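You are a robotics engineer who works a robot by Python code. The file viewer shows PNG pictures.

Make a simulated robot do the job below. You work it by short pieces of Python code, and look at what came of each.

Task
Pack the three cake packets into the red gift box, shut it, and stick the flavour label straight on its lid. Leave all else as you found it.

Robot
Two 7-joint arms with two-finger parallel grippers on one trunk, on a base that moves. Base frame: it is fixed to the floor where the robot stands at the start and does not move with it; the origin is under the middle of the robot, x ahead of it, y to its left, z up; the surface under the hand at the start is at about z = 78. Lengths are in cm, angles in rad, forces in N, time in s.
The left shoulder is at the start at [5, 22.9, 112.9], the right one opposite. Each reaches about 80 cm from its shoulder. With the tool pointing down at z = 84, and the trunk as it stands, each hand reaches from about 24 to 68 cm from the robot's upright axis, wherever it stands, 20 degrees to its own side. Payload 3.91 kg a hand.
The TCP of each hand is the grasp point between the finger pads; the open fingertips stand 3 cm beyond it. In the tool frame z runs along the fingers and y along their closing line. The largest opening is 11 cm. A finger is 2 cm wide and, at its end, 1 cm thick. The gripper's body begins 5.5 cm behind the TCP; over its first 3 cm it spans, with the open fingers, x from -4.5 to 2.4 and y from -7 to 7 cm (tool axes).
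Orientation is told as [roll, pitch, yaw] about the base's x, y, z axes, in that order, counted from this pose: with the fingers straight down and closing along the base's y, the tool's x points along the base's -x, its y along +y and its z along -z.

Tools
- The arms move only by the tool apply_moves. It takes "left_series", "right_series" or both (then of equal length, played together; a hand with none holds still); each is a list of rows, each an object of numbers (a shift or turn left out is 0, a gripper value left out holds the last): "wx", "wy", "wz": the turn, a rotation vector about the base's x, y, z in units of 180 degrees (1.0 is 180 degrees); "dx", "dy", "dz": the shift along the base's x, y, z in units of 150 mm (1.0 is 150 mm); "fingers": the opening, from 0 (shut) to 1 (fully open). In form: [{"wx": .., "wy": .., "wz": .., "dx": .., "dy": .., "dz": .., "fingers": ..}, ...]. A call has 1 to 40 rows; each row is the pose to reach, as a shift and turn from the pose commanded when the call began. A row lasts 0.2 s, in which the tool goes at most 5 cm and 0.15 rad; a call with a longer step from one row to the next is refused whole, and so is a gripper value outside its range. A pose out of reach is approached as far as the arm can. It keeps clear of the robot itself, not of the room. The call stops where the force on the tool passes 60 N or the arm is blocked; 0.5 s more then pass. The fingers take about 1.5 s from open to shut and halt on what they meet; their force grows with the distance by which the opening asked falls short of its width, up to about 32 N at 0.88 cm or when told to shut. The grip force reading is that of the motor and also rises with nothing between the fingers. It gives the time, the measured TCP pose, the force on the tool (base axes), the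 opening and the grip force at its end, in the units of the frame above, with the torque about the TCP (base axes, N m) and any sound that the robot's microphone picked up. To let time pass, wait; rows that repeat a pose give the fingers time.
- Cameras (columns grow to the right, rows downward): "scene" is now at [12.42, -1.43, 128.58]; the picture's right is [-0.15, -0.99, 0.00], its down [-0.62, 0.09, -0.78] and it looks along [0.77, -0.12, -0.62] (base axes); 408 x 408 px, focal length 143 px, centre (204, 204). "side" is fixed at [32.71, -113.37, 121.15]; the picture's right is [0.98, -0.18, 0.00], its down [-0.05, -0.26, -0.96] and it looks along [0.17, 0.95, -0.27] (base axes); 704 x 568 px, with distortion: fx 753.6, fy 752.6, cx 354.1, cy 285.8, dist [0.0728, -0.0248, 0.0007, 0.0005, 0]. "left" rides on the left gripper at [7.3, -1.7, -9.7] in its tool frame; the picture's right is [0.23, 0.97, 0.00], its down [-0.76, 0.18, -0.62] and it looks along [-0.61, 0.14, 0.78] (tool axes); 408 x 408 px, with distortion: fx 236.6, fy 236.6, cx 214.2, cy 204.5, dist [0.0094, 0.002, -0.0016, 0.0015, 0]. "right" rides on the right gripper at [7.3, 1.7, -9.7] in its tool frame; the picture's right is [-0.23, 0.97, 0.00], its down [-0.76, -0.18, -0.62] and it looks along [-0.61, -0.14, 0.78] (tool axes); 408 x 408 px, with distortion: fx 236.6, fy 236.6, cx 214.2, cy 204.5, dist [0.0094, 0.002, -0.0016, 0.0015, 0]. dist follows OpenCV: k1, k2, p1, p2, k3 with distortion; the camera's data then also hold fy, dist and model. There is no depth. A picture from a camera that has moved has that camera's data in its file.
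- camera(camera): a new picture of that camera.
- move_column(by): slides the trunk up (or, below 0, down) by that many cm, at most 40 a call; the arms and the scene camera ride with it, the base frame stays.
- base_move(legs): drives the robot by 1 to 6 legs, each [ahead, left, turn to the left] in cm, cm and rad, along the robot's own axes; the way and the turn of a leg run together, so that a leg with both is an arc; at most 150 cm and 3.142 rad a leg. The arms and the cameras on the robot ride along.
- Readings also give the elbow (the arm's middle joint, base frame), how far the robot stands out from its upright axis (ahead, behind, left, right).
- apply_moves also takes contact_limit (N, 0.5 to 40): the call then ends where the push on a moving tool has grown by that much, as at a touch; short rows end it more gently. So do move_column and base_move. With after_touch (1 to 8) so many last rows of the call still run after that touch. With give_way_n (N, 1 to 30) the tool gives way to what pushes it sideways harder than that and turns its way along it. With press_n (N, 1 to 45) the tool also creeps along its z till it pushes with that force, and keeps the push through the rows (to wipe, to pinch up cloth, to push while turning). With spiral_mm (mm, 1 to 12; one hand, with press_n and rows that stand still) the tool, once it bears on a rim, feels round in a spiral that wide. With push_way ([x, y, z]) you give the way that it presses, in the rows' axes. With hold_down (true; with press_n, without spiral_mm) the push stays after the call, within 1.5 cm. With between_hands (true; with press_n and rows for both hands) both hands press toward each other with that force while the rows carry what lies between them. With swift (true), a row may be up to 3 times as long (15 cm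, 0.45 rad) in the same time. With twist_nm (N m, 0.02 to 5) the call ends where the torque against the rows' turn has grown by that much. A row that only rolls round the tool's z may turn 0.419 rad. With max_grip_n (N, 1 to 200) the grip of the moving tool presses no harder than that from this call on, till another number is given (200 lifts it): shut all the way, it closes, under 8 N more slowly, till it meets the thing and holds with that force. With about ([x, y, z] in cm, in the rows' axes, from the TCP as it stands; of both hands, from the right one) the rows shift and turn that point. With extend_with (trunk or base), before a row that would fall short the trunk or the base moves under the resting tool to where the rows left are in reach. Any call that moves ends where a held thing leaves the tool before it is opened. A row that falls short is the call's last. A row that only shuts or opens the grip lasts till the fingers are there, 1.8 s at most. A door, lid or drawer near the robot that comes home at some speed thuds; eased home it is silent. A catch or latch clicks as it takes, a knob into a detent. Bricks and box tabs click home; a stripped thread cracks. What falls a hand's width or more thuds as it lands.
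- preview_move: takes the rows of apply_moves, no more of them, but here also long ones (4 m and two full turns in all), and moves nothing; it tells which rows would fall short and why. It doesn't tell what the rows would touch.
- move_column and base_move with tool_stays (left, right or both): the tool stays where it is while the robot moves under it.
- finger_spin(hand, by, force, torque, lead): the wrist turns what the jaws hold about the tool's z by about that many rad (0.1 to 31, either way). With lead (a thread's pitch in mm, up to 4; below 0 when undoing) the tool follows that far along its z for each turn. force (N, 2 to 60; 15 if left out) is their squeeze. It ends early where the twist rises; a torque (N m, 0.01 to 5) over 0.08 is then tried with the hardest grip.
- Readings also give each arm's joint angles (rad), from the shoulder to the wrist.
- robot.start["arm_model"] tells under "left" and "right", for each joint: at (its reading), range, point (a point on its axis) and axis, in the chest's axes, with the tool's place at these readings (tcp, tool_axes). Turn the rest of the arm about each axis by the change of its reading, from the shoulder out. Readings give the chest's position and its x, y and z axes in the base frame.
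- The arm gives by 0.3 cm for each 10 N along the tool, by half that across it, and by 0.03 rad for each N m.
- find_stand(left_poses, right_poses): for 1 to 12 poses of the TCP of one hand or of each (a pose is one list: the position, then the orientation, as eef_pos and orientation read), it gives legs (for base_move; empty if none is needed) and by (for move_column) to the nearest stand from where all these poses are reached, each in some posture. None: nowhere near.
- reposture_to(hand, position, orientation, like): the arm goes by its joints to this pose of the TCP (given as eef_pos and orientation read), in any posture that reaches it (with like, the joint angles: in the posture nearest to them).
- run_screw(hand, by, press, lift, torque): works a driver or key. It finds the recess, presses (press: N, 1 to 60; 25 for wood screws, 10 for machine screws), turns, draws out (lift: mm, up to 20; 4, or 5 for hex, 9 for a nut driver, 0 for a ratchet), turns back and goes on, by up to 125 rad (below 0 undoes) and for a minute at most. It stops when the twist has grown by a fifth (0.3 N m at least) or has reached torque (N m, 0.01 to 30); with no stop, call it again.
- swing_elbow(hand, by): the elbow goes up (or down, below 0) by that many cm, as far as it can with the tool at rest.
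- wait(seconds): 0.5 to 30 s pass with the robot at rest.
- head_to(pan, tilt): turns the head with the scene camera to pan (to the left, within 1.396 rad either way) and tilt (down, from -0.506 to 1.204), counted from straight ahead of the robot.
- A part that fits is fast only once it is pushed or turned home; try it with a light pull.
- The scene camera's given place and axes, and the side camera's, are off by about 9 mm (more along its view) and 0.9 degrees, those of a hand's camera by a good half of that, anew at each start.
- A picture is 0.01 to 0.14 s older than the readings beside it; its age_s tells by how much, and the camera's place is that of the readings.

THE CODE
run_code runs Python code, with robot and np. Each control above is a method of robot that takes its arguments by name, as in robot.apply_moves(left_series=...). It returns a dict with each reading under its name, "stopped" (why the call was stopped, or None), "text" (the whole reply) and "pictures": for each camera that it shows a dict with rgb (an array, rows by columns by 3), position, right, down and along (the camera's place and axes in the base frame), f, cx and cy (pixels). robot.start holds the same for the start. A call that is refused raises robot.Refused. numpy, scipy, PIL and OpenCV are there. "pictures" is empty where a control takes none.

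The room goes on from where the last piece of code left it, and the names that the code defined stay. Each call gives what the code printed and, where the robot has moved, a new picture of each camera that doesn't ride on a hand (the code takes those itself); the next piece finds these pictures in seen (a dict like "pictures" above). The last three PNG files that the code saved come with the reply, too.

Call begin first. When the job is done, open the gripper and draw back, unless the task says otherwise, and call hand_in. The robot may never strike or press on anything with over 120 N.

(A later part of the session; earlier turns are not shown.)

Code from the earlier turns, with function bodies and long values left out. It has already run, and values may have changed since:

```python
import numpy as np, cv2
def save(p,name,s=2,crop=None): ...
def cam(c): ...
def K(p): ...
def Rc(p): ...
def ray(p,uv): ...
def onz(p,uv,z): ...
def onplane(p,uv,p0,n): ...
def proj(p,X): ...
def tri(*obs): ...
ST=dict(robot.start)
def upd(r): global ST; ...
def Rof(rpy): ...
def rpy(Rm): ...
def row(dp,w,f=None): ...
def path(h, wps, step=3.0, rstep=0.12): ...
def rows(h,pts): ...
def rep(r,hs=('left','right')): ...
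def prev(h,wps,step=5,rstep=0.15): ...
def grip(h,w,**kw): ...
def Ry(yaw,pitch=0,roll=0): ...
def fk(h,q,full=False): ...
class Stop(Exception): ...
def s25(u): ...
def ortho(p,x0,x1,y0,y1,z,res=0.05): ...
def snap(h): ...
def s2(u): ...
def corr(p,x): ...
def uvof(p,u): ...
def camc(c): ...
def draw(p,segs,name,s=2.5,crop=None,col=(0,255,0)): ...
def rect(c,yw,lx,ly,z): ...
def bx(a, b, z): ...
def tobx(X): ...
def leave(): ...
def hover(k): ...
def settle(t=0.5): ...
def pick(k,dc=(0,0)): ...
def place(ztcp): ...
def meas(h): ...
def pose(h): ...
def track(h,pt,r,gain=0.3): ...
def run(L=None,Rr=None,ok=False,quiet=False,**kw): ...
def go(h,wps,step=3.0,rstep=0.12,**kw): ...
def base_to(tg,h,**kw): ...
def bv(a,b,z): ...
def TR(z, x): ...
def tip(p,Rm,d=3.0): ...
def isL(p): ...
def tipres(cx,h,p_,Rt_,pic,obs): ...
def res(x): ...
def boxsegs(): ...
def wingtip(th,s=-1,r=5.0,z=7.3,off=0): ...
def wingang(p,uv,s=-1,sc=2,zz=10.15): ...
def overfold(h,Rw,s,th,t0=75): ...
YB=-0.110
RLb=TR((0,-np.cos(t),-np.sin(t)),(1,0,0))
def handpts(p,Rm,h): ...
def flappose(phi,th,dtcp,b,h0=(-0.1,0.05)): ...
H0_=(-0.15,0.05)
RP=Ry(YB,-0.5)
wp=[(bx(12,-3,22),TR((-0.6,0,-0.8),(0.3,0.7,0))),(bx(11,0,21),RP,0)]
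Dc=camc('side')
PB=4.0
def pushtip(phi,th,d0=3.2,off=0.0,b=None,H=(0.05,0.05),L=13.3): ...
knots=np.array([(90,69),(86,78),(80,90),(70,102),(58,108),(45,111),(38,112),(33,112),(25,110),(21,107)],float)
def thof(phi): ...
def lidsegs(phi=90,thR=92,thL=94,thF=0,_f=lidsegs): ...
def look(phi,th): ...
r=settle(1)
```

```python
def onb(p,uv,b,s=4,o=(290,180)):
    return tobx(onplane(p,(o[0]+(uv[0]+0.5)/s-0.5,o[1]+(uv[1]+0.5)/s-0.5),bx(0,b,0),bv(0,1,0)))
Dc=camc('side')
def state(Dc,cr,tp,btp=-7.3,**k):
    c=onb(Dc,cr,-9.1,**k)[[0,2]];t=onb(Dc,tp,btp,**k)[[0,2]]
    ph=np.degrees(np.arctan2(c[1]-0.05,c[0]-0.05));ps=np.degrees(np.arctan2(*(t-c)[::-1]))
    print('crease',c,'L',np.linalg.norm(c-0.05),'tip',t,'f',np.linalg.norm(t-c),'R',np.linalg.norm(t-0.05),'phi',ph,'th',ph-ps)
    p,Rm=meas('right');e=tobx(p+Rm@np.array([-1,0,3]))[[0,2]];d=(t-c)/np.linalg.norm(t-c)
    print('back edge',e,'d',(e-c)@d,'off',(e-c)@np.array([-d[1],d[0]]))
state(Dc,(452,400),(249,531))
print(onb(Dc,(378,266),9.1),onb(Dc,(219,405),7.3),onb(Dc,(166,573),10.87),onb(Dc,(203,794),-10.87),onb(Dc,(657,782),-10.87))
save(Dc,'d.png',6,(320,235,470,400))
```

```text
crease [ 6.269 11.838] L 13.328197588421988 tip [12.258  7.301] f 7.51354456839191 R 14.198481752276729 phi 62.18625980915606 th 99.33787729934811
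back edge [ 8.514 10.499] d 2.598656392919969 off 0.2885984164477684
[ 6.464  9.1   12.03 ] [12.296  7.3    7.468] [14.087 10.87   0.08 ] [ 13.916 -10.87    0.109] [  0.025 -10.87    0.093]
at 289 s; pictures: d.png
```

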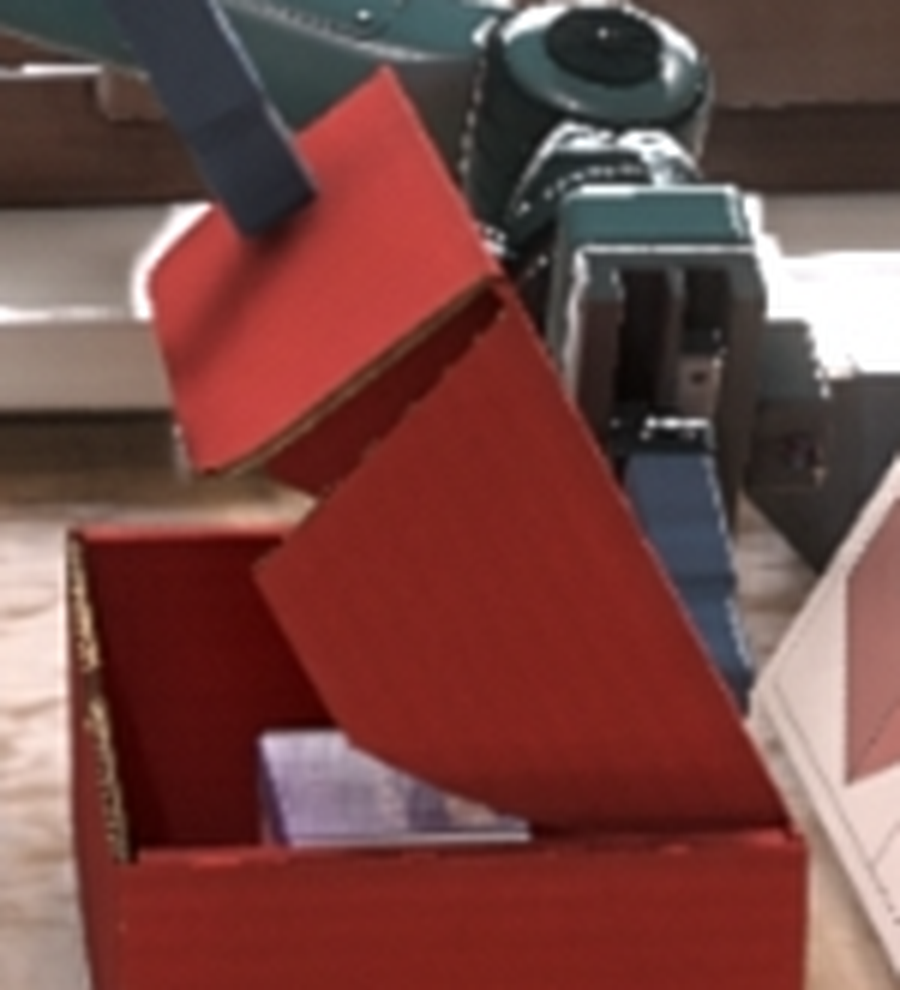

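```python
print(tobx(pose('right')[0]),tobx(pushtip(62.2,99.3,2.6,off=0.07,H=(0.1,0.05))[0]))
kn=np.array([(62,100.5),(55,105),(48,109),(42,111)],float)
def seg(kn,d0,off=0.0,n=2.0):
    phs=np.linspace(kn[0][0],kn[-1][0],int(abs(kn[0][0]-kn[-1][0])/n)+2)
    kn=np.array(kn,float)
    return [pushtip(p,np.interp(-p,-kn[:,0],kn[:,1]),d0,off=off,H=(0.1,0.05)) for p in phs]
go('right',seg(kn,2.6),step=0.6)
r=settle(1);rep(r)
Dc=camc('side');save(Dc,'d.png',6,(320,260,470,425))
draw(camc('right'),lidsegs(42,thF=111)+boxsegs(),'r.png',2)
```

```text
[10.596  4.    12.392] [10.867  4.    12.631]
t=291.5 stopped=None
  right p=[48.18, -14.32, 94.87] o=[-0.005, -0.5, -0.105] F=[-3.1, -0.7, 3.3] T=[-0.03, -0.02, -0.02] w=0.01 gf=24.9
  right joints allow a turn about the tool's z of: [4.712, -1.92] | stops so far: 1
t=292.5 stopped=None
  left p=[63.71, -11.55, 84.49] o=[-1.136, 0.002, -0.105] F=[1.0, 0.1, 0.4] T=[0.01, 0.01, -0.01] w=0.0 gf=17.3
  right p=[48.16, -14.32, 94.84] o=[-0.005, -0.5, -0.105] F=[-2.8, 0.4, 3.1] T=[0.02, -0.06, 0.0] w=0.01 gf=25.3
  stops so far: 1
at 292 s; pictures: scene, side, d.png, r.png
```

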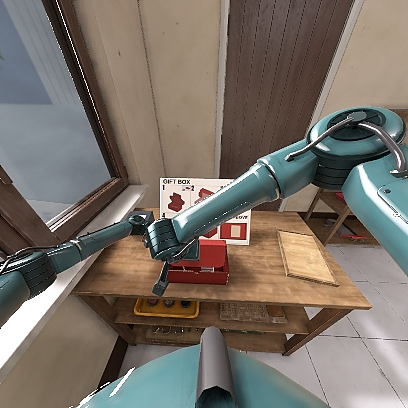

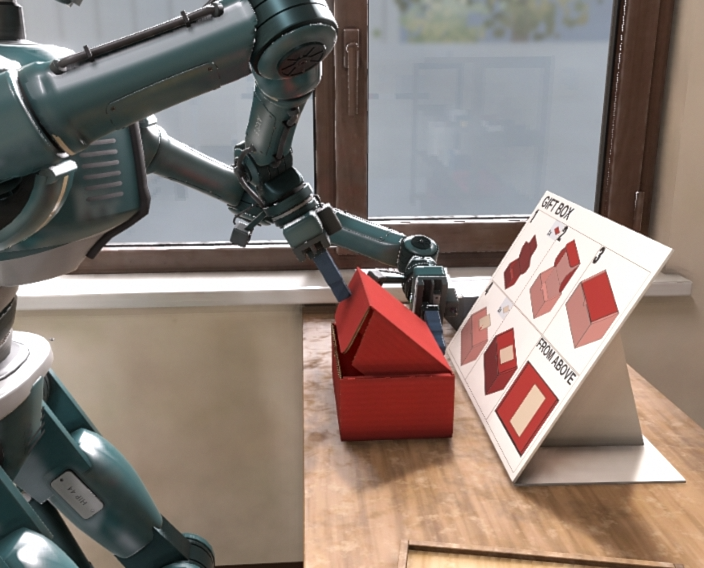

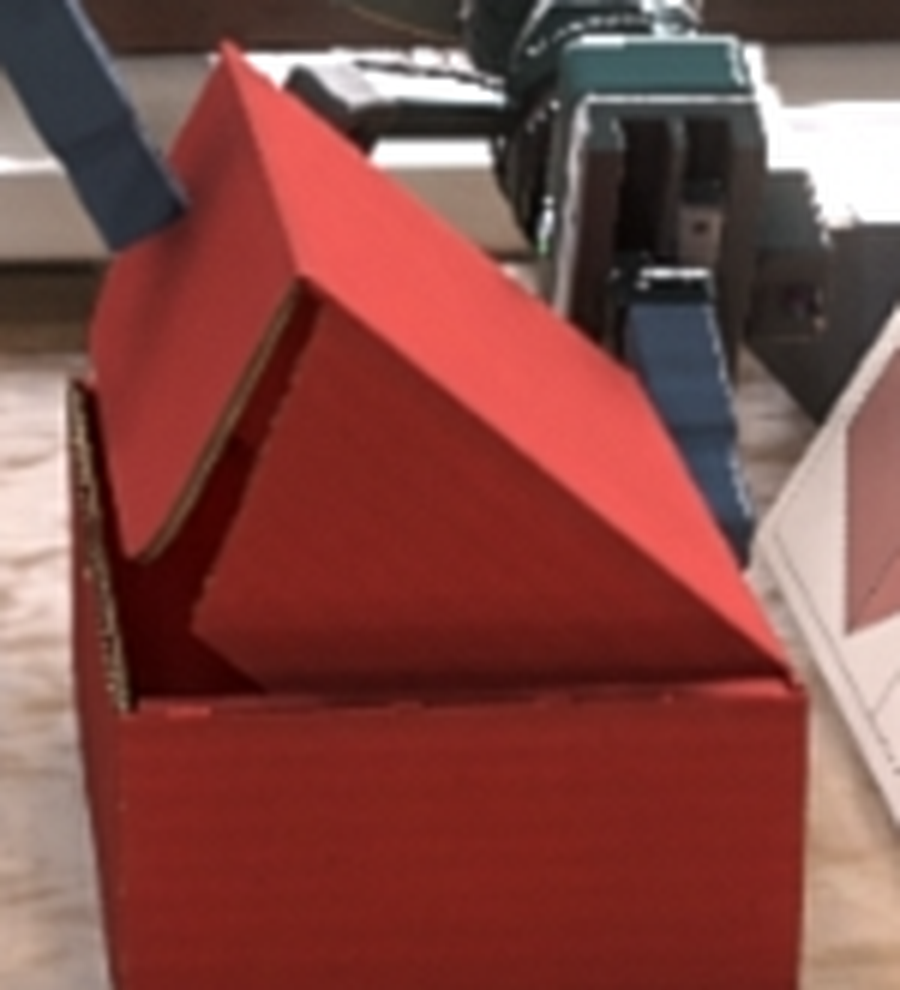

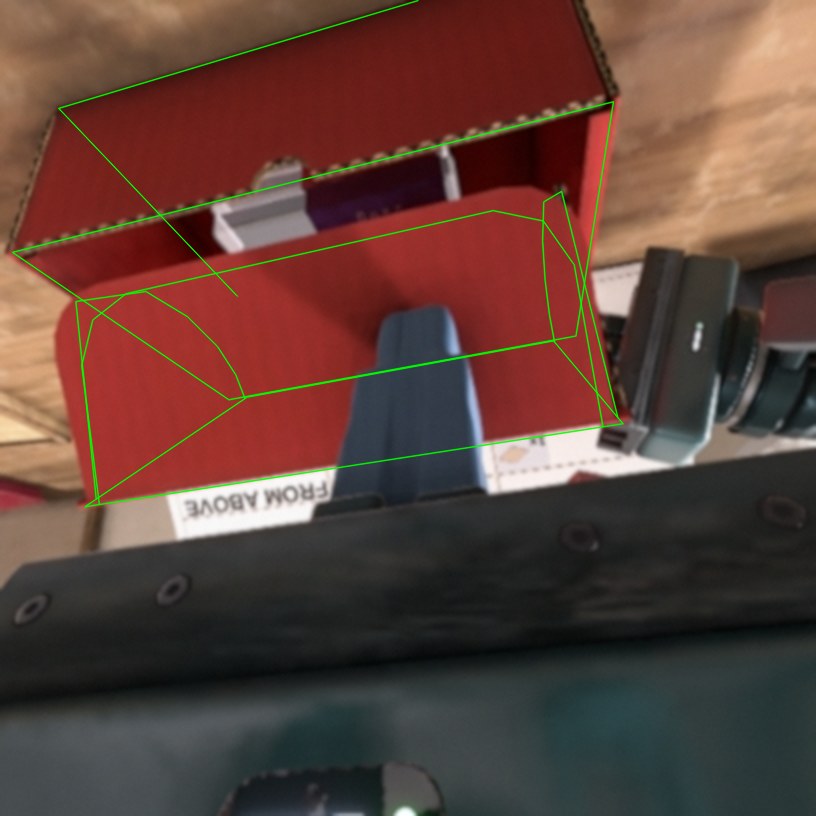

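```python
state(Dc,(300,277),(132,556),s=6,o=(320,260))
print(onb(Dc,(228,42),9.4,6,(320,260)),onb(Dc,(91,330),7.3,6,(320,260)))
print('front inner',onb(Dc,(133,705),-10.3,6,(320,260)),onb(Dc,(85,380),10.3,6,(320,260)))
print(tobx(pose('right')[0]),tobx(meas('right')[0]))
```

```text
crease [10.237  8.649] L 13.331461215891181 tip [13.556  2.11 ] f 7.333686250095912 R 13.66195742095018 phi 40.16887787280108 th 103.26338370346545
back edge [11.483  6.587] d 2.403002575482824 off 0.17731003055031655
[10.252  9.4    9.008] [13.702  7.3    2.482]
front inner [ 13.718 -10.3     0.006] [13.721 10.3    0.25 ]
[13.437  4.     8.754] [13.799  4.037  8.74 ]
at 292 s; pictures: none, as the robot has not moved
```

```python
def rel(phi0,th0,kn,d0,n=1.5):
    base=pose('right')[0]-pushtip(phi0,th0,d0,H=(0.1,0.05))[0]
    return [(p+base,Rm) for p,Rm in seg([(phi0,th0)]+kn,d0,n=n)][1:]
go('right',rel(40.2,103.3,[(39.8,107),(38.5,111)],2.4,n=0.5),step=0.3)
r=settle(1);rep(r)
Dc=camc('side');save(Dc,'d.png',6,(320,260,470,425))
save(camc('right'),'r.png',2)
```

```text
t=293.5 stopped=None
  right p=[48.27, -14.39, 94.32] o=[-0.004, -0.499, -0.109] F=[-3.8, -1.7, 3.9] T=[-0.05, -0.01, -0.03] w=0.01 gf=25.2
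  right joints allow a turn about the tool's z of: [4.712, -1.92] | stops so far: 1
t=294.5 stopped=None
  left p=[63.73, -11.54, 84.51] o=[-1.136, 0.002, -0.105] F=[3.2, -0.2, 1.1] T=[0.01, 0.02, -0.01] w=0.0 gf=17.2
  right p=[48.26, -14.39, 94.29] o=[-0.005, -0.497, -0.106] F=[-2.9, -0.6, 3.5] T=[-0.03, 0.01, -0.03] w=0.01 gf=25.0
  stops so far: 1
at 295 s; pictures: scene, side, d.png, r.png
```

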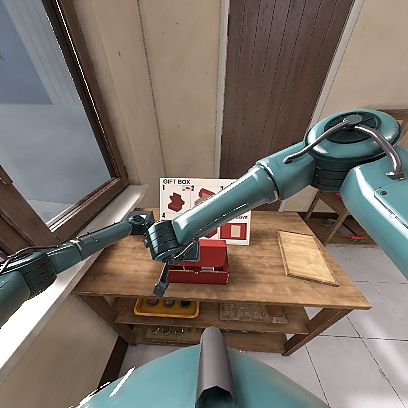

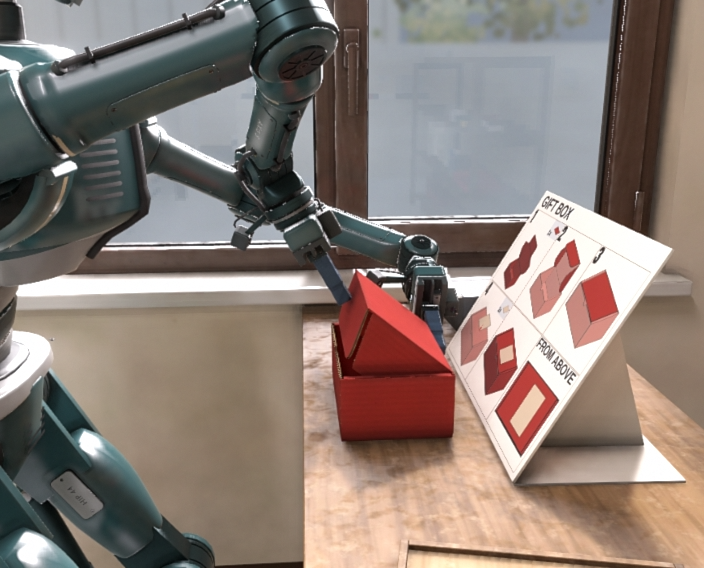

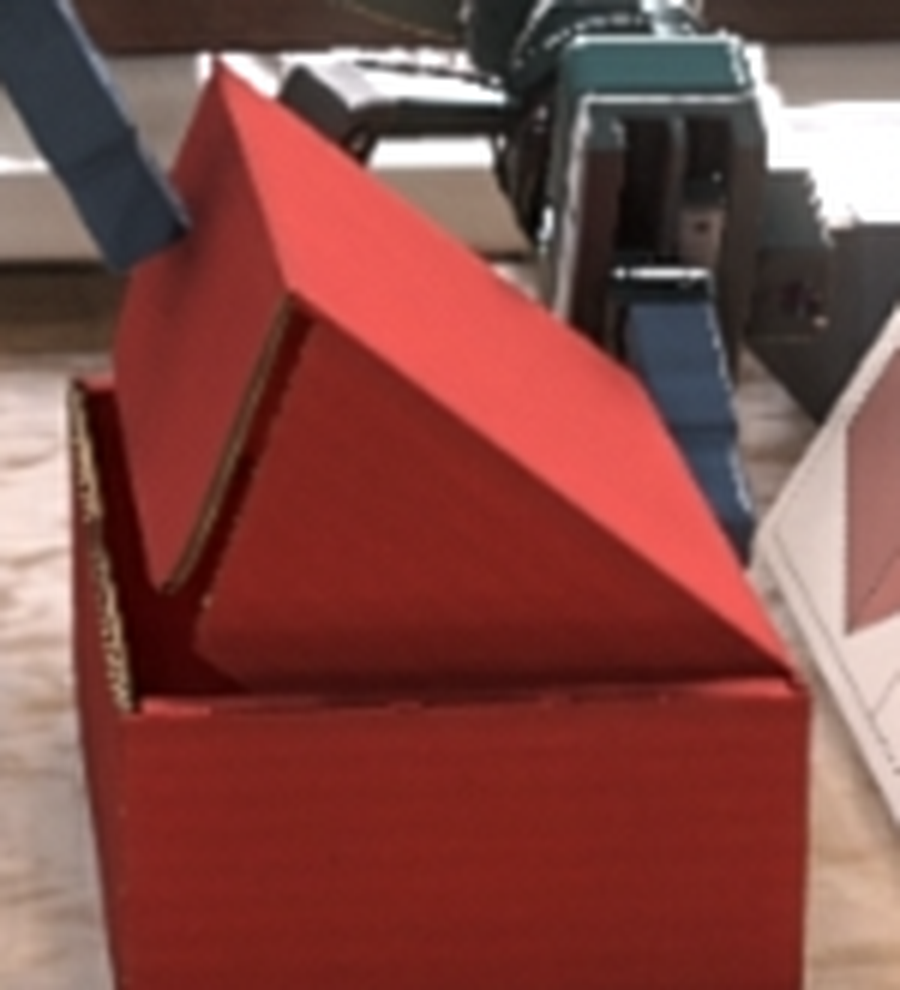

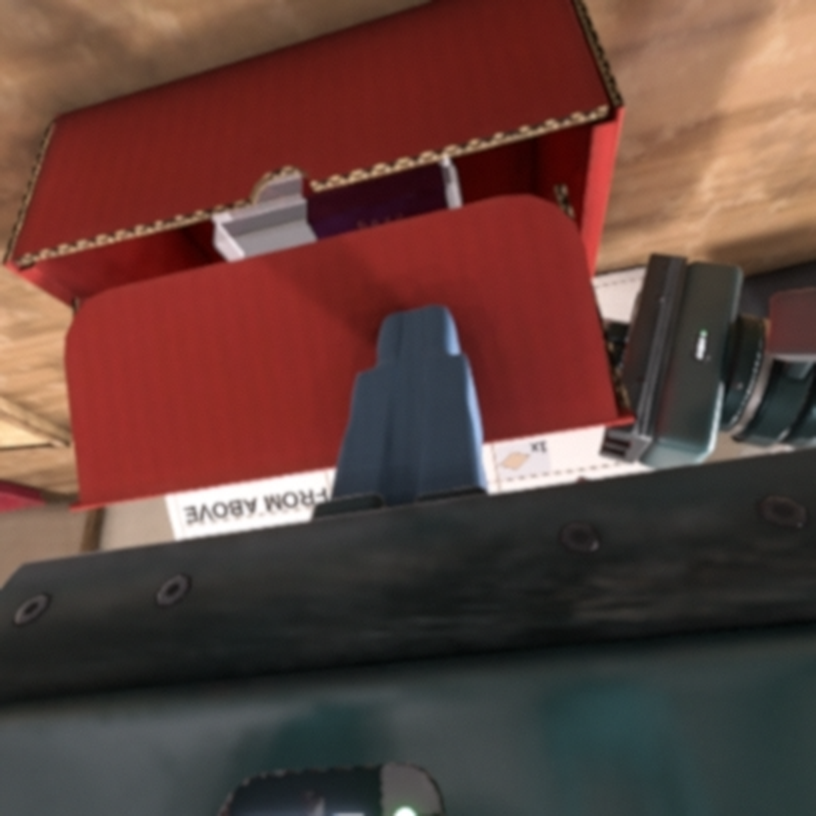

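```python
state(Dc,(289,292),(162,592),s=6,o=(320,260))
go('right',rel(38.5,109,[(32,109),(25,107),(18,103.5)],2.4,n=1.0),step=0.4,contact_limit=8,ok=True)
r=settle(1);rep(r)
Dc=camc('side');save(Dc,'d.png',6,(320,280,470,445))
save(camc('right'),'r.png',2)
```

```text
crease [10.458  8.338] L 13.305358794047383 tip [12.932  1.293] f 7.4667075099405515 R 12.942062745179708 phi 38.531160088331845 th 109.18269689921115
back edge [11.382  6.03 ] d 2.4843223702934947 off 0.10666970997931895
t=299.1 stopped=None
  right p=[47.06, -14.29, 90.06] o=[-0.003, -0.501, -0.108] F=[-1.6, 1.0, 1.7] T=[0.03, 0.0, 0.02] w=0.01 gf=24.7
  right joints allow a turn about the tool's z of: [4.712, -1.92] | stops so far: 1
t=300.1 stopped=None
  left p=[63.73, -11.55, 84.47] o=[-1.136, 0.002, -0.105] F=[1.1, 0.1, 0.2] T=[-0.01, -0.02, 0.03] w=0.0 gf=17.4
  right p=[47.07, -14.32, 90.06] o=[-0.003, -0.501, -0.108] F=[-1.7, 1.6, 0.7] T=[0.03, -0.02, 0.01] w=0.01 gf=24.7
  stops so far: 1
at 300 s; pictures: scene, side, d.png, r.png
```

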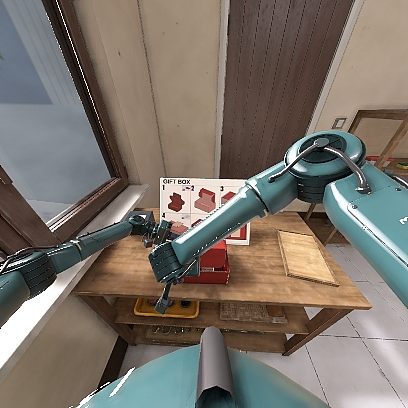

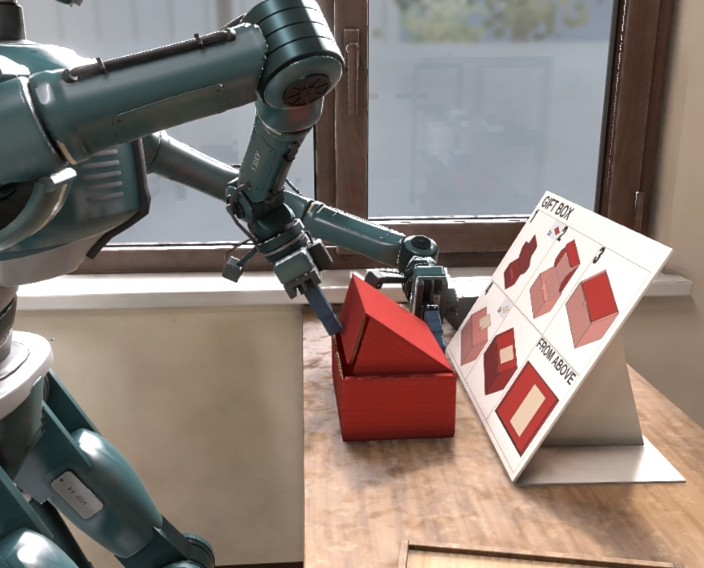

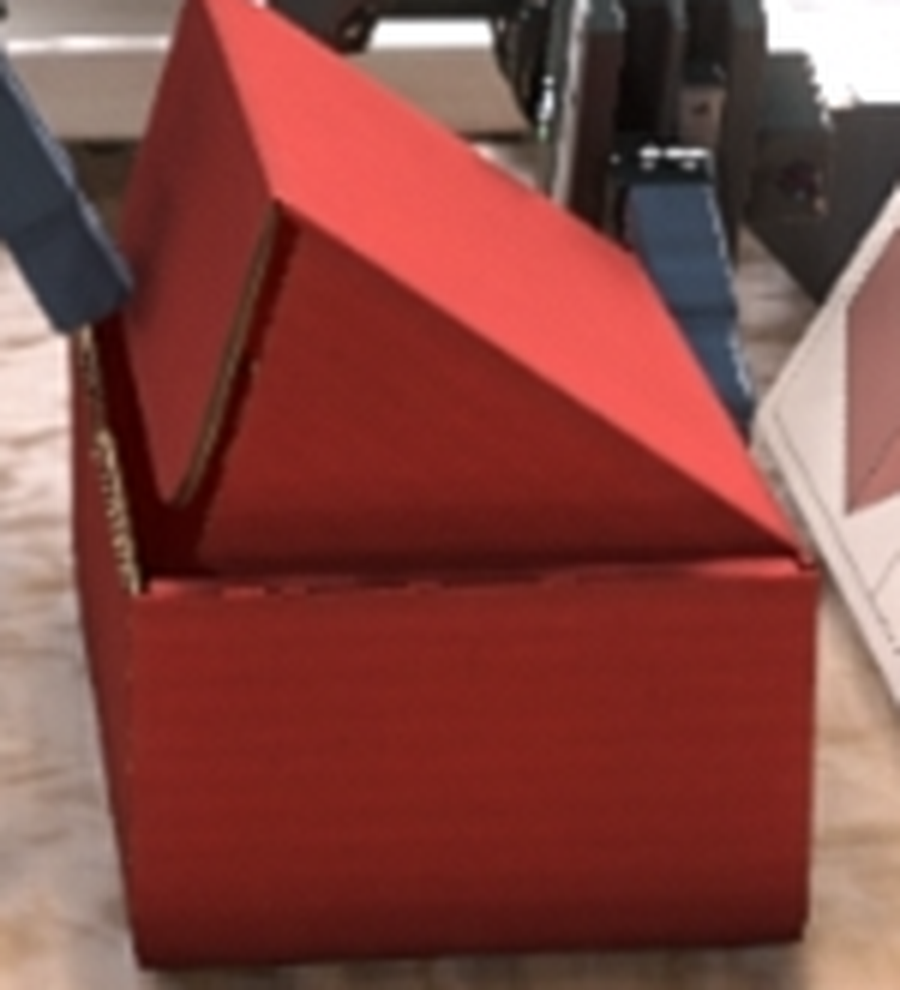

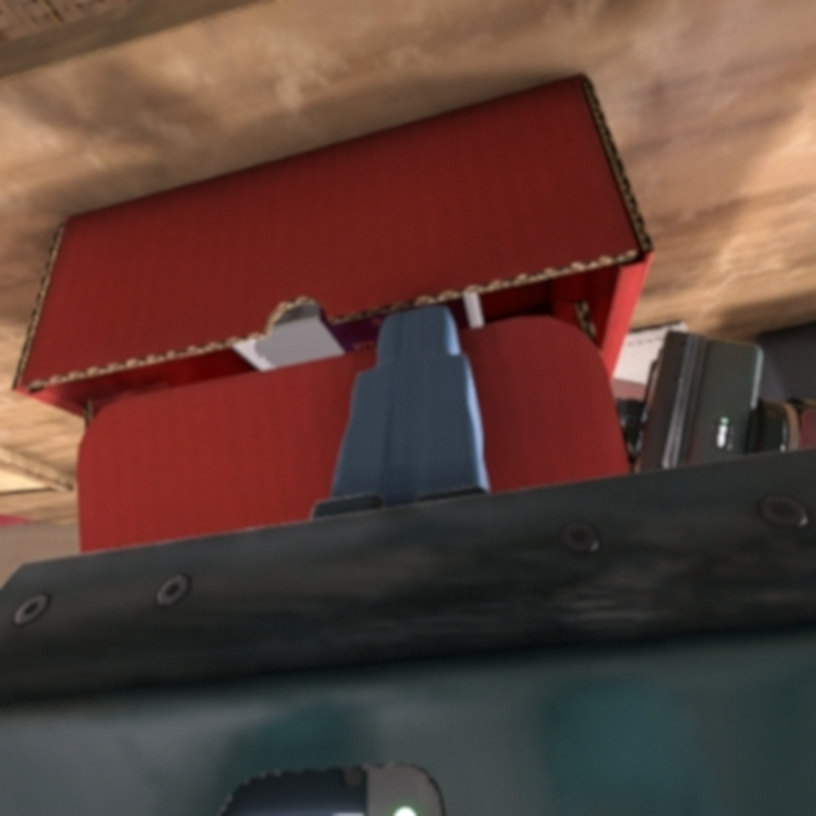

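```python
o6=dict(s=6,o=(320,280))
state(Dc,(276,201),(167,505),**o6)
print('far edge',onb(Dc,(240,5),9.6,**o6),onb(Dc,(632,258),9.6,**o6),'near edge',onb(Dc,(300,215),-9.6,**o6),onb(Dc,(803,553),-9.6,**o6))
print('front inner',onb(Dc,(146,590),-10.3,**o6),onb(Dc,(92,325),4,**o6))
print(tobx(pose('left')[0]+3*RLb[:,2]),tobx(meas('left')[0]+3*RLb[:,2]))
def lcorner(a,z,b=6.12): return tip(bx(a-1,b-0.42,z+0.906),RLb)
print(tobx(lcorner(-0.35,-3.7)[0]+3*RLb[:,2]))
go('left',[lcorner(-0.35,-0.3)],step=0.5)
r=settle(1);rep(r)
Dc=camc('side');save(Dc,'d.png',6,(320,260,470,425))
save(camc('left'),'l.png',2)
```

```text
crease [10.719  7.732] L 13.147357798345615 tip [12.83   0.555] f 7.480512729422546 R 12.789786251833124 phi 35.75443908928473 th 109.36820680443692
back edge [12.564  1.809] d 6.202935268420907 off 0.09862688476559651
far edge [9.944 9.6   6.881] [0.207 9.6   0.201] near edge [10.279 -9.6    7.582] [-0.179 -9.6    0.023]
front inner [ 13.454 -10.3    -0.111] [13.851  4.     0.706]
[-1.345  5.723 -2.826] [-1.373  5.78  -2.898]
[-1.35   5.7   -2.794]
t=301.8 stopped=None
  left p=[63.69, -11.59, 88.12] o=[-1.136, 0.001, -0.105] F=[-0.7, 0.8, 0.5] T=[-0.02, 0.0, 0.02] w=0.0 gf=17.2
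  left joints allow a turn about the tool's z of: [3.142, -3.142] | stops so far: 1
t=302.8 stopped=None
  left p=[63.69, -11.59, 88.07] o=[-1.136, 0.002, -0.105] F=[-1.0, 0.2, 0.2] T=[-0.03, 0.0, -0.02] w=0.0 gf=17.6
  right p=[47.07, -14.34, 90.07] o=[-0.003, -0.501, -0.108] F=[-1.2, -0.3, 1.1] T=[0.01, -0.01, 0.03] w=0.01 gf=25.2
  stops so far: 1
at 303 s; pictures: scene, side, d.png, l.png
```

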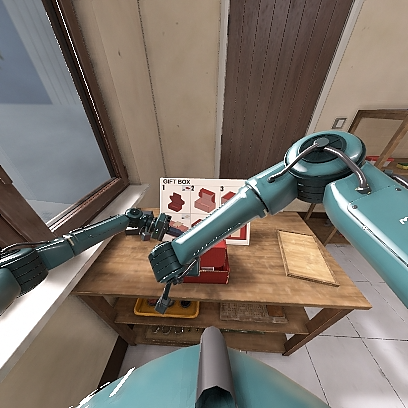

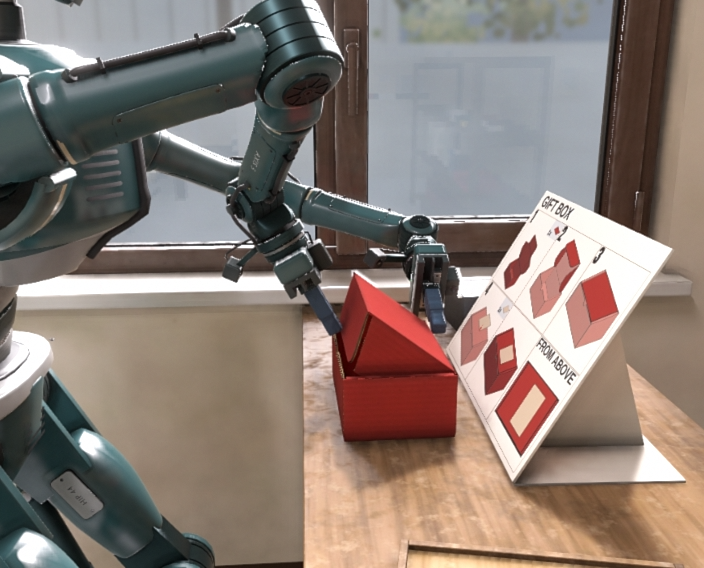

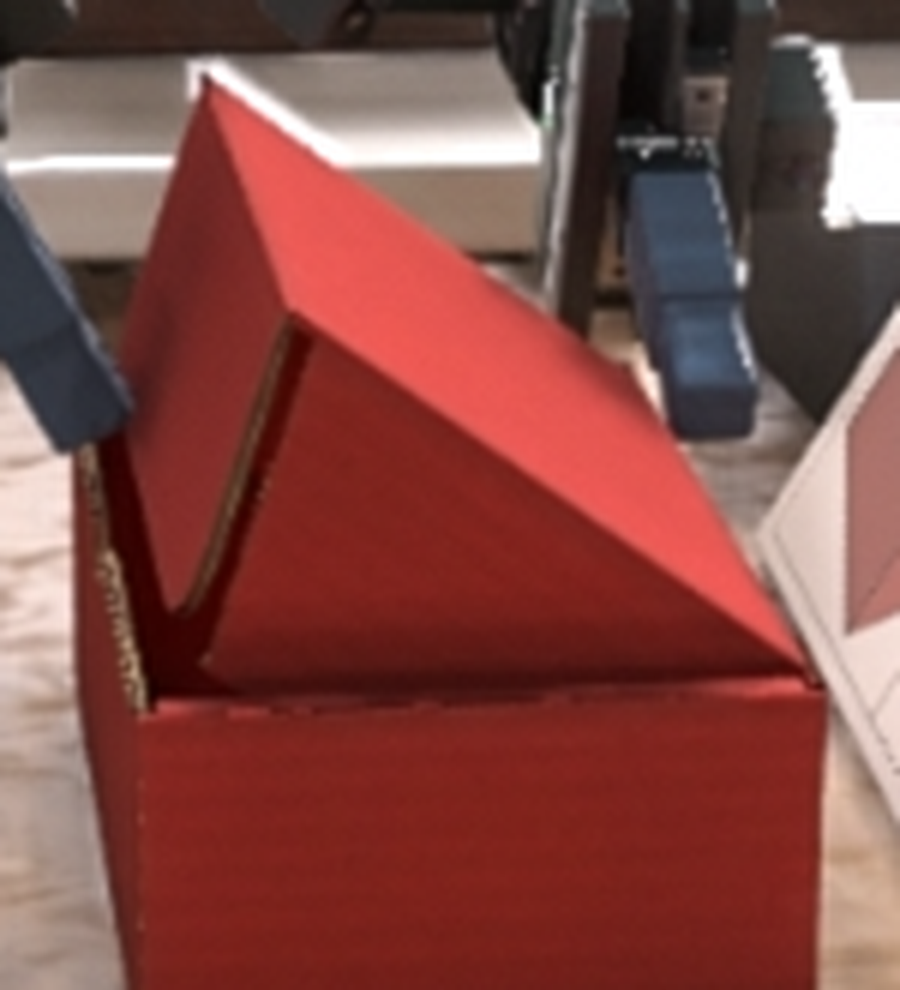

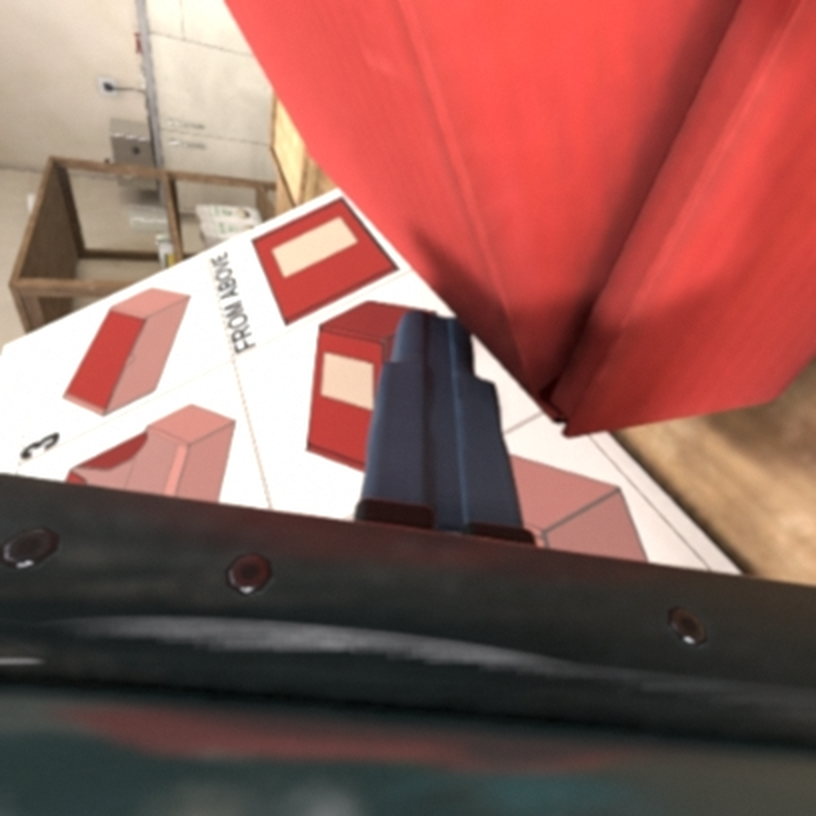

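```python
def lid_pt(phi,s,off=0):
    ph=np.radians(phi);return (0.05+s*np.cos(ph)-off*np.sin(ph),0.15+s*np.sin(ph)+off*np.cos(ph))
go('left',[lcorner(-0.4,0.8),lcorner(*lid_pt(37,6.5,0.7))],step=1.5,quiet=True)
go('left',[lcorner(*lid_pt(p,6.5)) for p in np.arange(40,23.9,-1)],step=0.4,contact_limit=8,ok=True)
r=settle(1);rep(r)
Dc=camc('side');save(Dc,'d.png',6,(320,280,470,445))
save(camc('right'),'r.png',2)
```

```text
t=308.3 stopped=None
  left p=[57.46, -10.93, 91.06] o=[-1.139, -0.001, -0.109] F=[0.6, 0.6, 2.0] T=[-0.07, 0.01, 0.02] w=0.0 gf=16.9
  left joints allow a turn about the tool's z of: [3.316, -3.142] | stops so far: 1
t=309.3 stopped=None
  left p=[57.46, -10.93, 91.06] o=[-1.139, -0.001, -0.109] F=[0.9, -0.4, 2.2] T=[-0.05, 0.01, 0.01] w=0.0 gf=17.1
  right p=[47.04, -14.33, 90.06] o=[-0.003, -0.5, -0.108] F=[-2.2, 0.1, 0.6] T=[-0.01, 0.04, -0.02] w=0.01 gf=24.6
  stops so far: 1
at 309 s; pictures: scene, side, d.png, r.png
```

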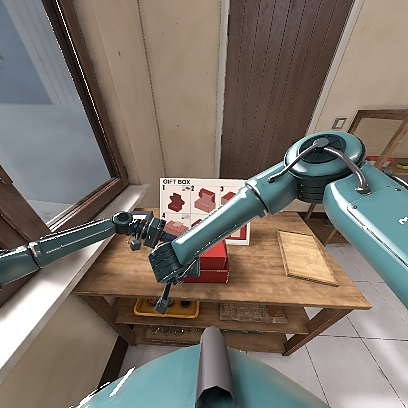

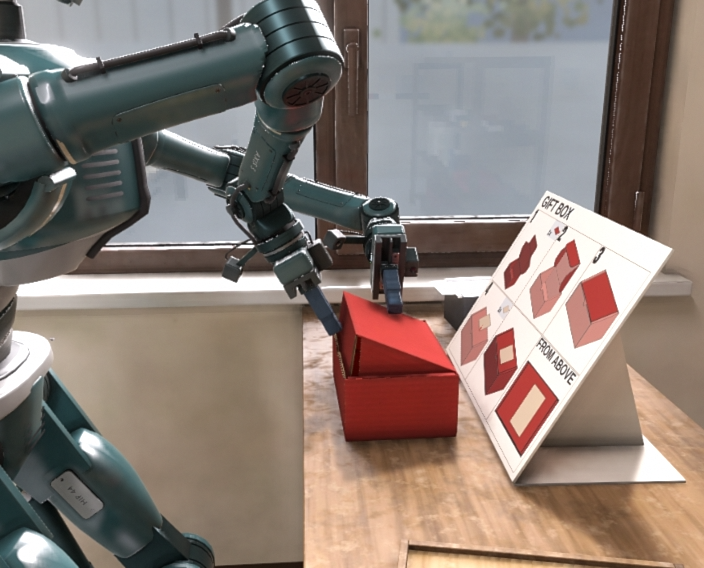

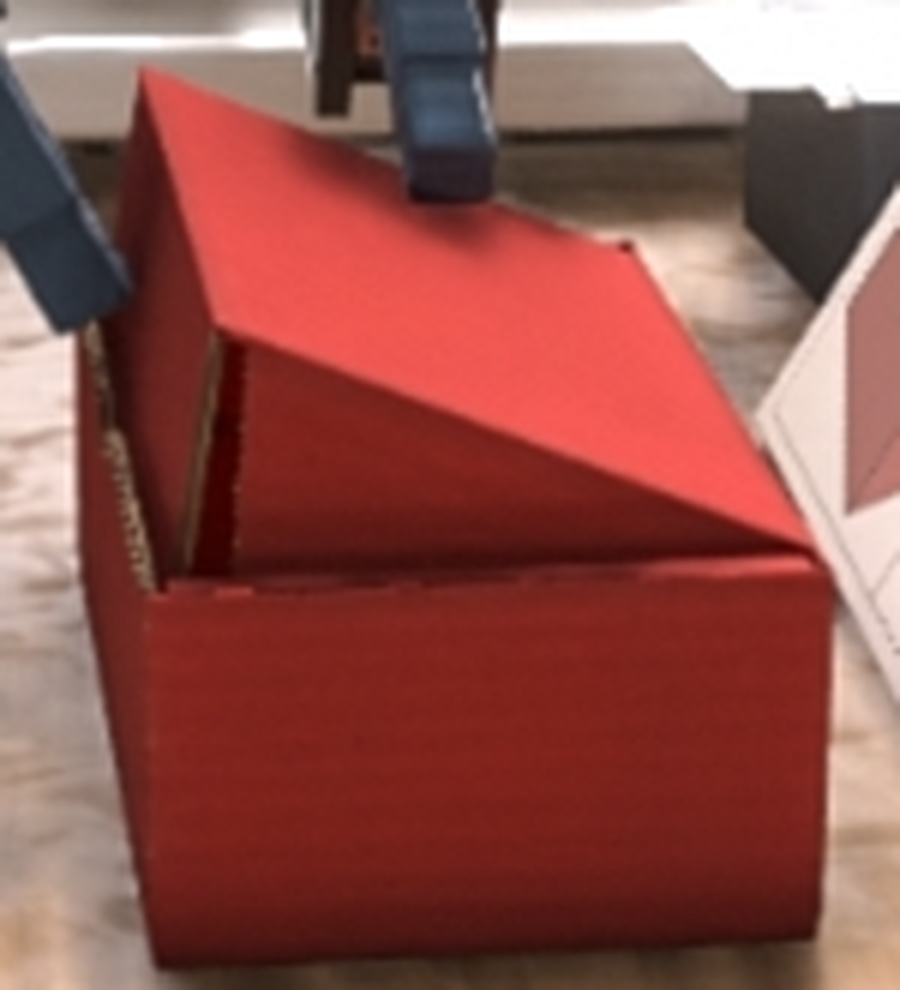

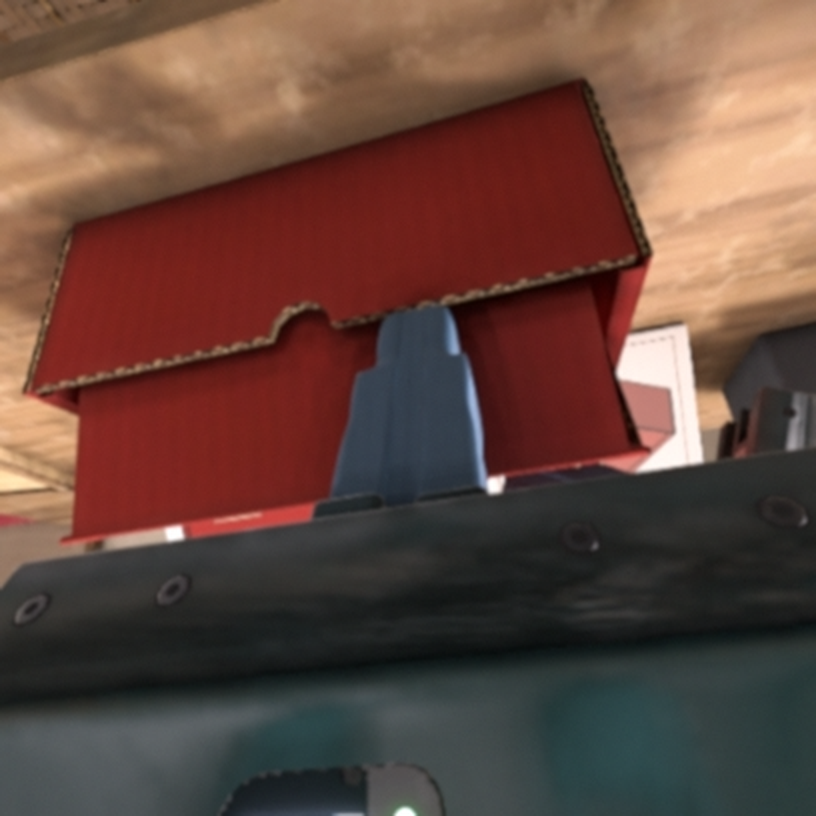

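```python
p,Rm=pose('right')
go('right',[(p+bv(1.5,0,0.6),)],step=0.5,quiet=True)
go('right',[(p+bv(3,-2,6),)],step=2,quiet=True)
go('left',[lcorner(*lid_pt(p,6.5)) for p in np.arange(23,11.9,-1)],step=0.4,contact_limit=10,ok=True)
RP2=Ry(YB,-0.2)
go('right',[tip(bx(13,-3,8),RP2),tip(bx(10.8,-3,4.5),RP2)],step=1.5)
r=settle(1);rep(r)
Dc=camc('side');save(Dc,'d.png',6,(320,280,470,445))
save(camc('right'),'r.png',2)
```

```text
t=314.3 stopped=None
  left p=[56.98, -10.77, 89.8] o=[-1.139, 0.001, -0.112] F=[-0.9, -0.4, 1.6] T=[-0.08, 0.05, -0.02] w=0.0 gf=17.0
  left joints allow a turn about the tool's z of: [3.316, -3.142] | stops so far: 1
t=316.3 stopped=None
  right p=[49.88, -21.44, 93.54] o=[-0.002, -0.199, -0.111] F=[0.5, 0.9, -0.5] T=[-0.01, 0.02, 0.01] w=0.01 gf=25.4
  right joints allow a turn about the tool's z of: [4.538, -1.396] | stops so far: 1
t=317.3 stopped=None
  left p=[56.99, -10.76, 89.79] o=[-1.139, 0.001, -0.112] F=[-0.8, 0.0, 2.3] T=[-0.01, 0.02, -0.01] w=0.0 gf=17.3
  right p=[49.88, -21.44, 93.56] o=[0.0, -0.2, -0.111] F=[-0.6, 0.6, 0.4] T=[0.01, 0.0, 0.01] w=0.01 gf=25.9
  stops so far: 1
at 317 s; pictures: scene, side, d.png, r.png
```

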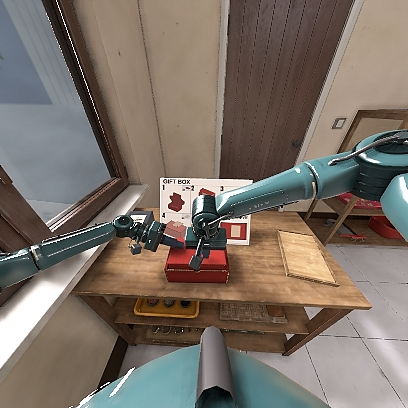

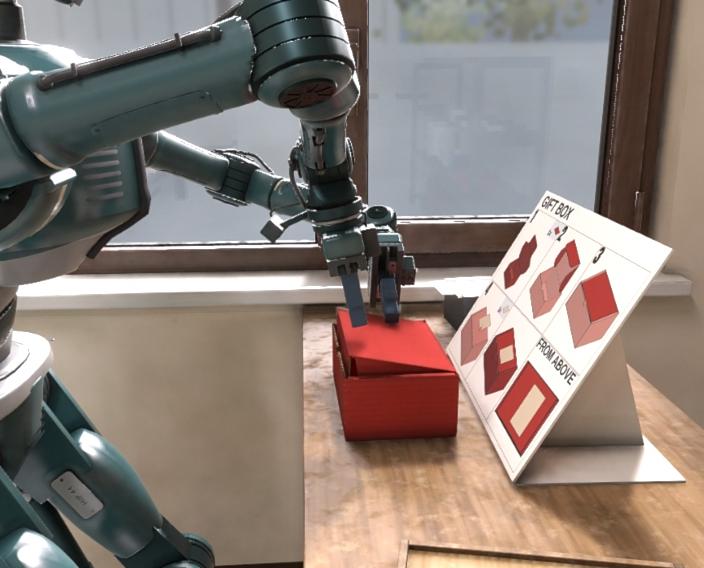

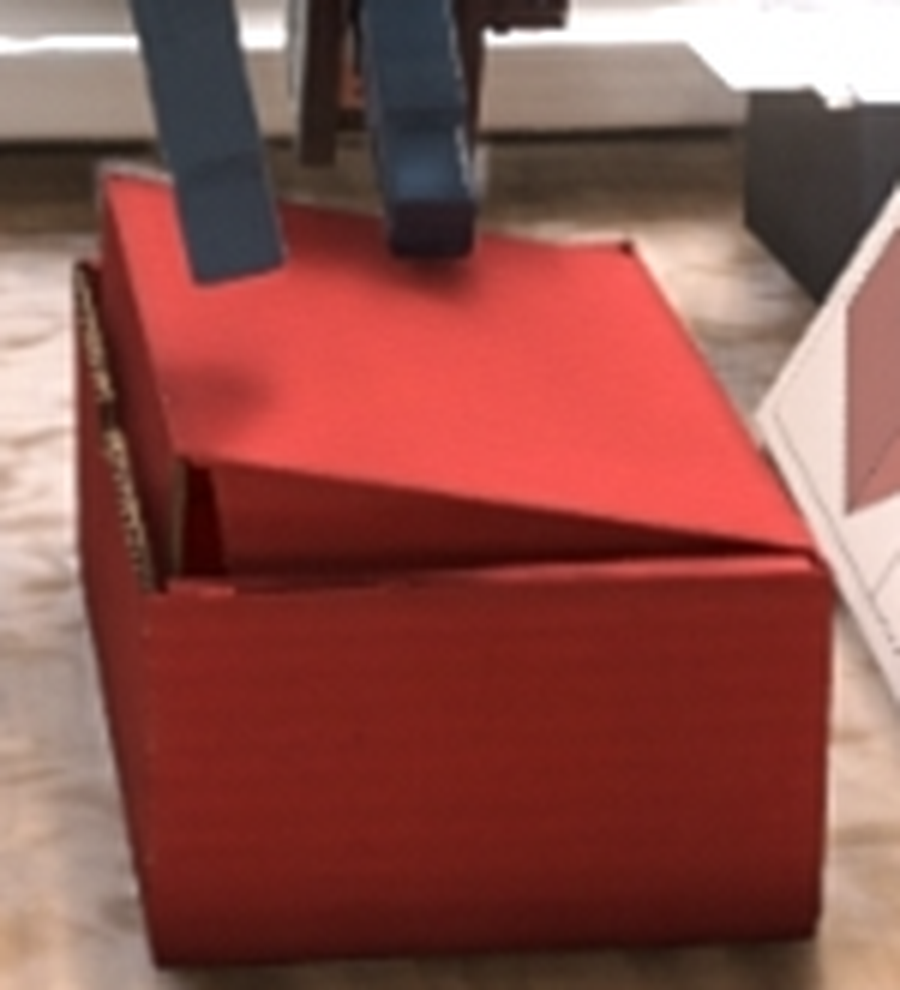

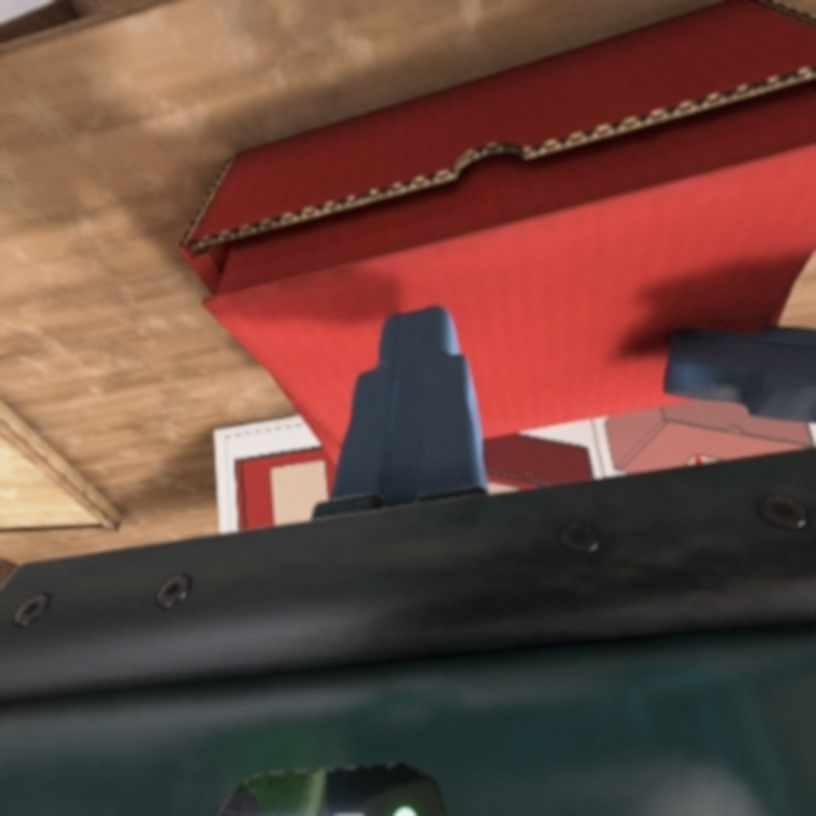

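```python
go('right',[tip(bx(10.6,-2,3.0),RP2)],step=1,quiet=True)
r=go('right',[tip(bx(10.8,-2,-0.1),RP2)],step=0.2,contact_limit=9,ok=True)
r=settle(1);rep(r);print(tobx(meas('right')[0]+3*RP2[:,2]))
Dc=camc('side');save(Dc,'d.png',6,(320,280,470,445))
save(camc('right'),'r.png',2)
```

```text
t=321.6 stopped=None
  right p=[49.88, -20.57, 89.12] o=[-0.002, -0.2, -0.111] F=[-0.3, -3.5, 6.9] T=[-0.14, 0.07, 0.05] w=0.01 gf=25.1
  right joints allow a turn about the tool's z of: [4.538, -1.396] | stops so far: 1
t=322.6 stopped=None
  left p=[56.98, -10.8, 89.77] o=[-1.138, 0.0, -0.109] F=[0.6, 0.2, 0.2] T=[-0.01, -0.01, -0.02] w=0.0 gf=17.6
  right p=[49.88, -20.56, 89.12] o=[-0.004, -0.2, -0.111] F=[-0.7, -2.7, 6.3] T=[-0.08, 0.04, 0.02] w=0.01 gf=24.9
  stops so far: 1
[10.808 -1.977  0.08 ]
at 323 s; pictures: scene, side, d.png, r.png
```

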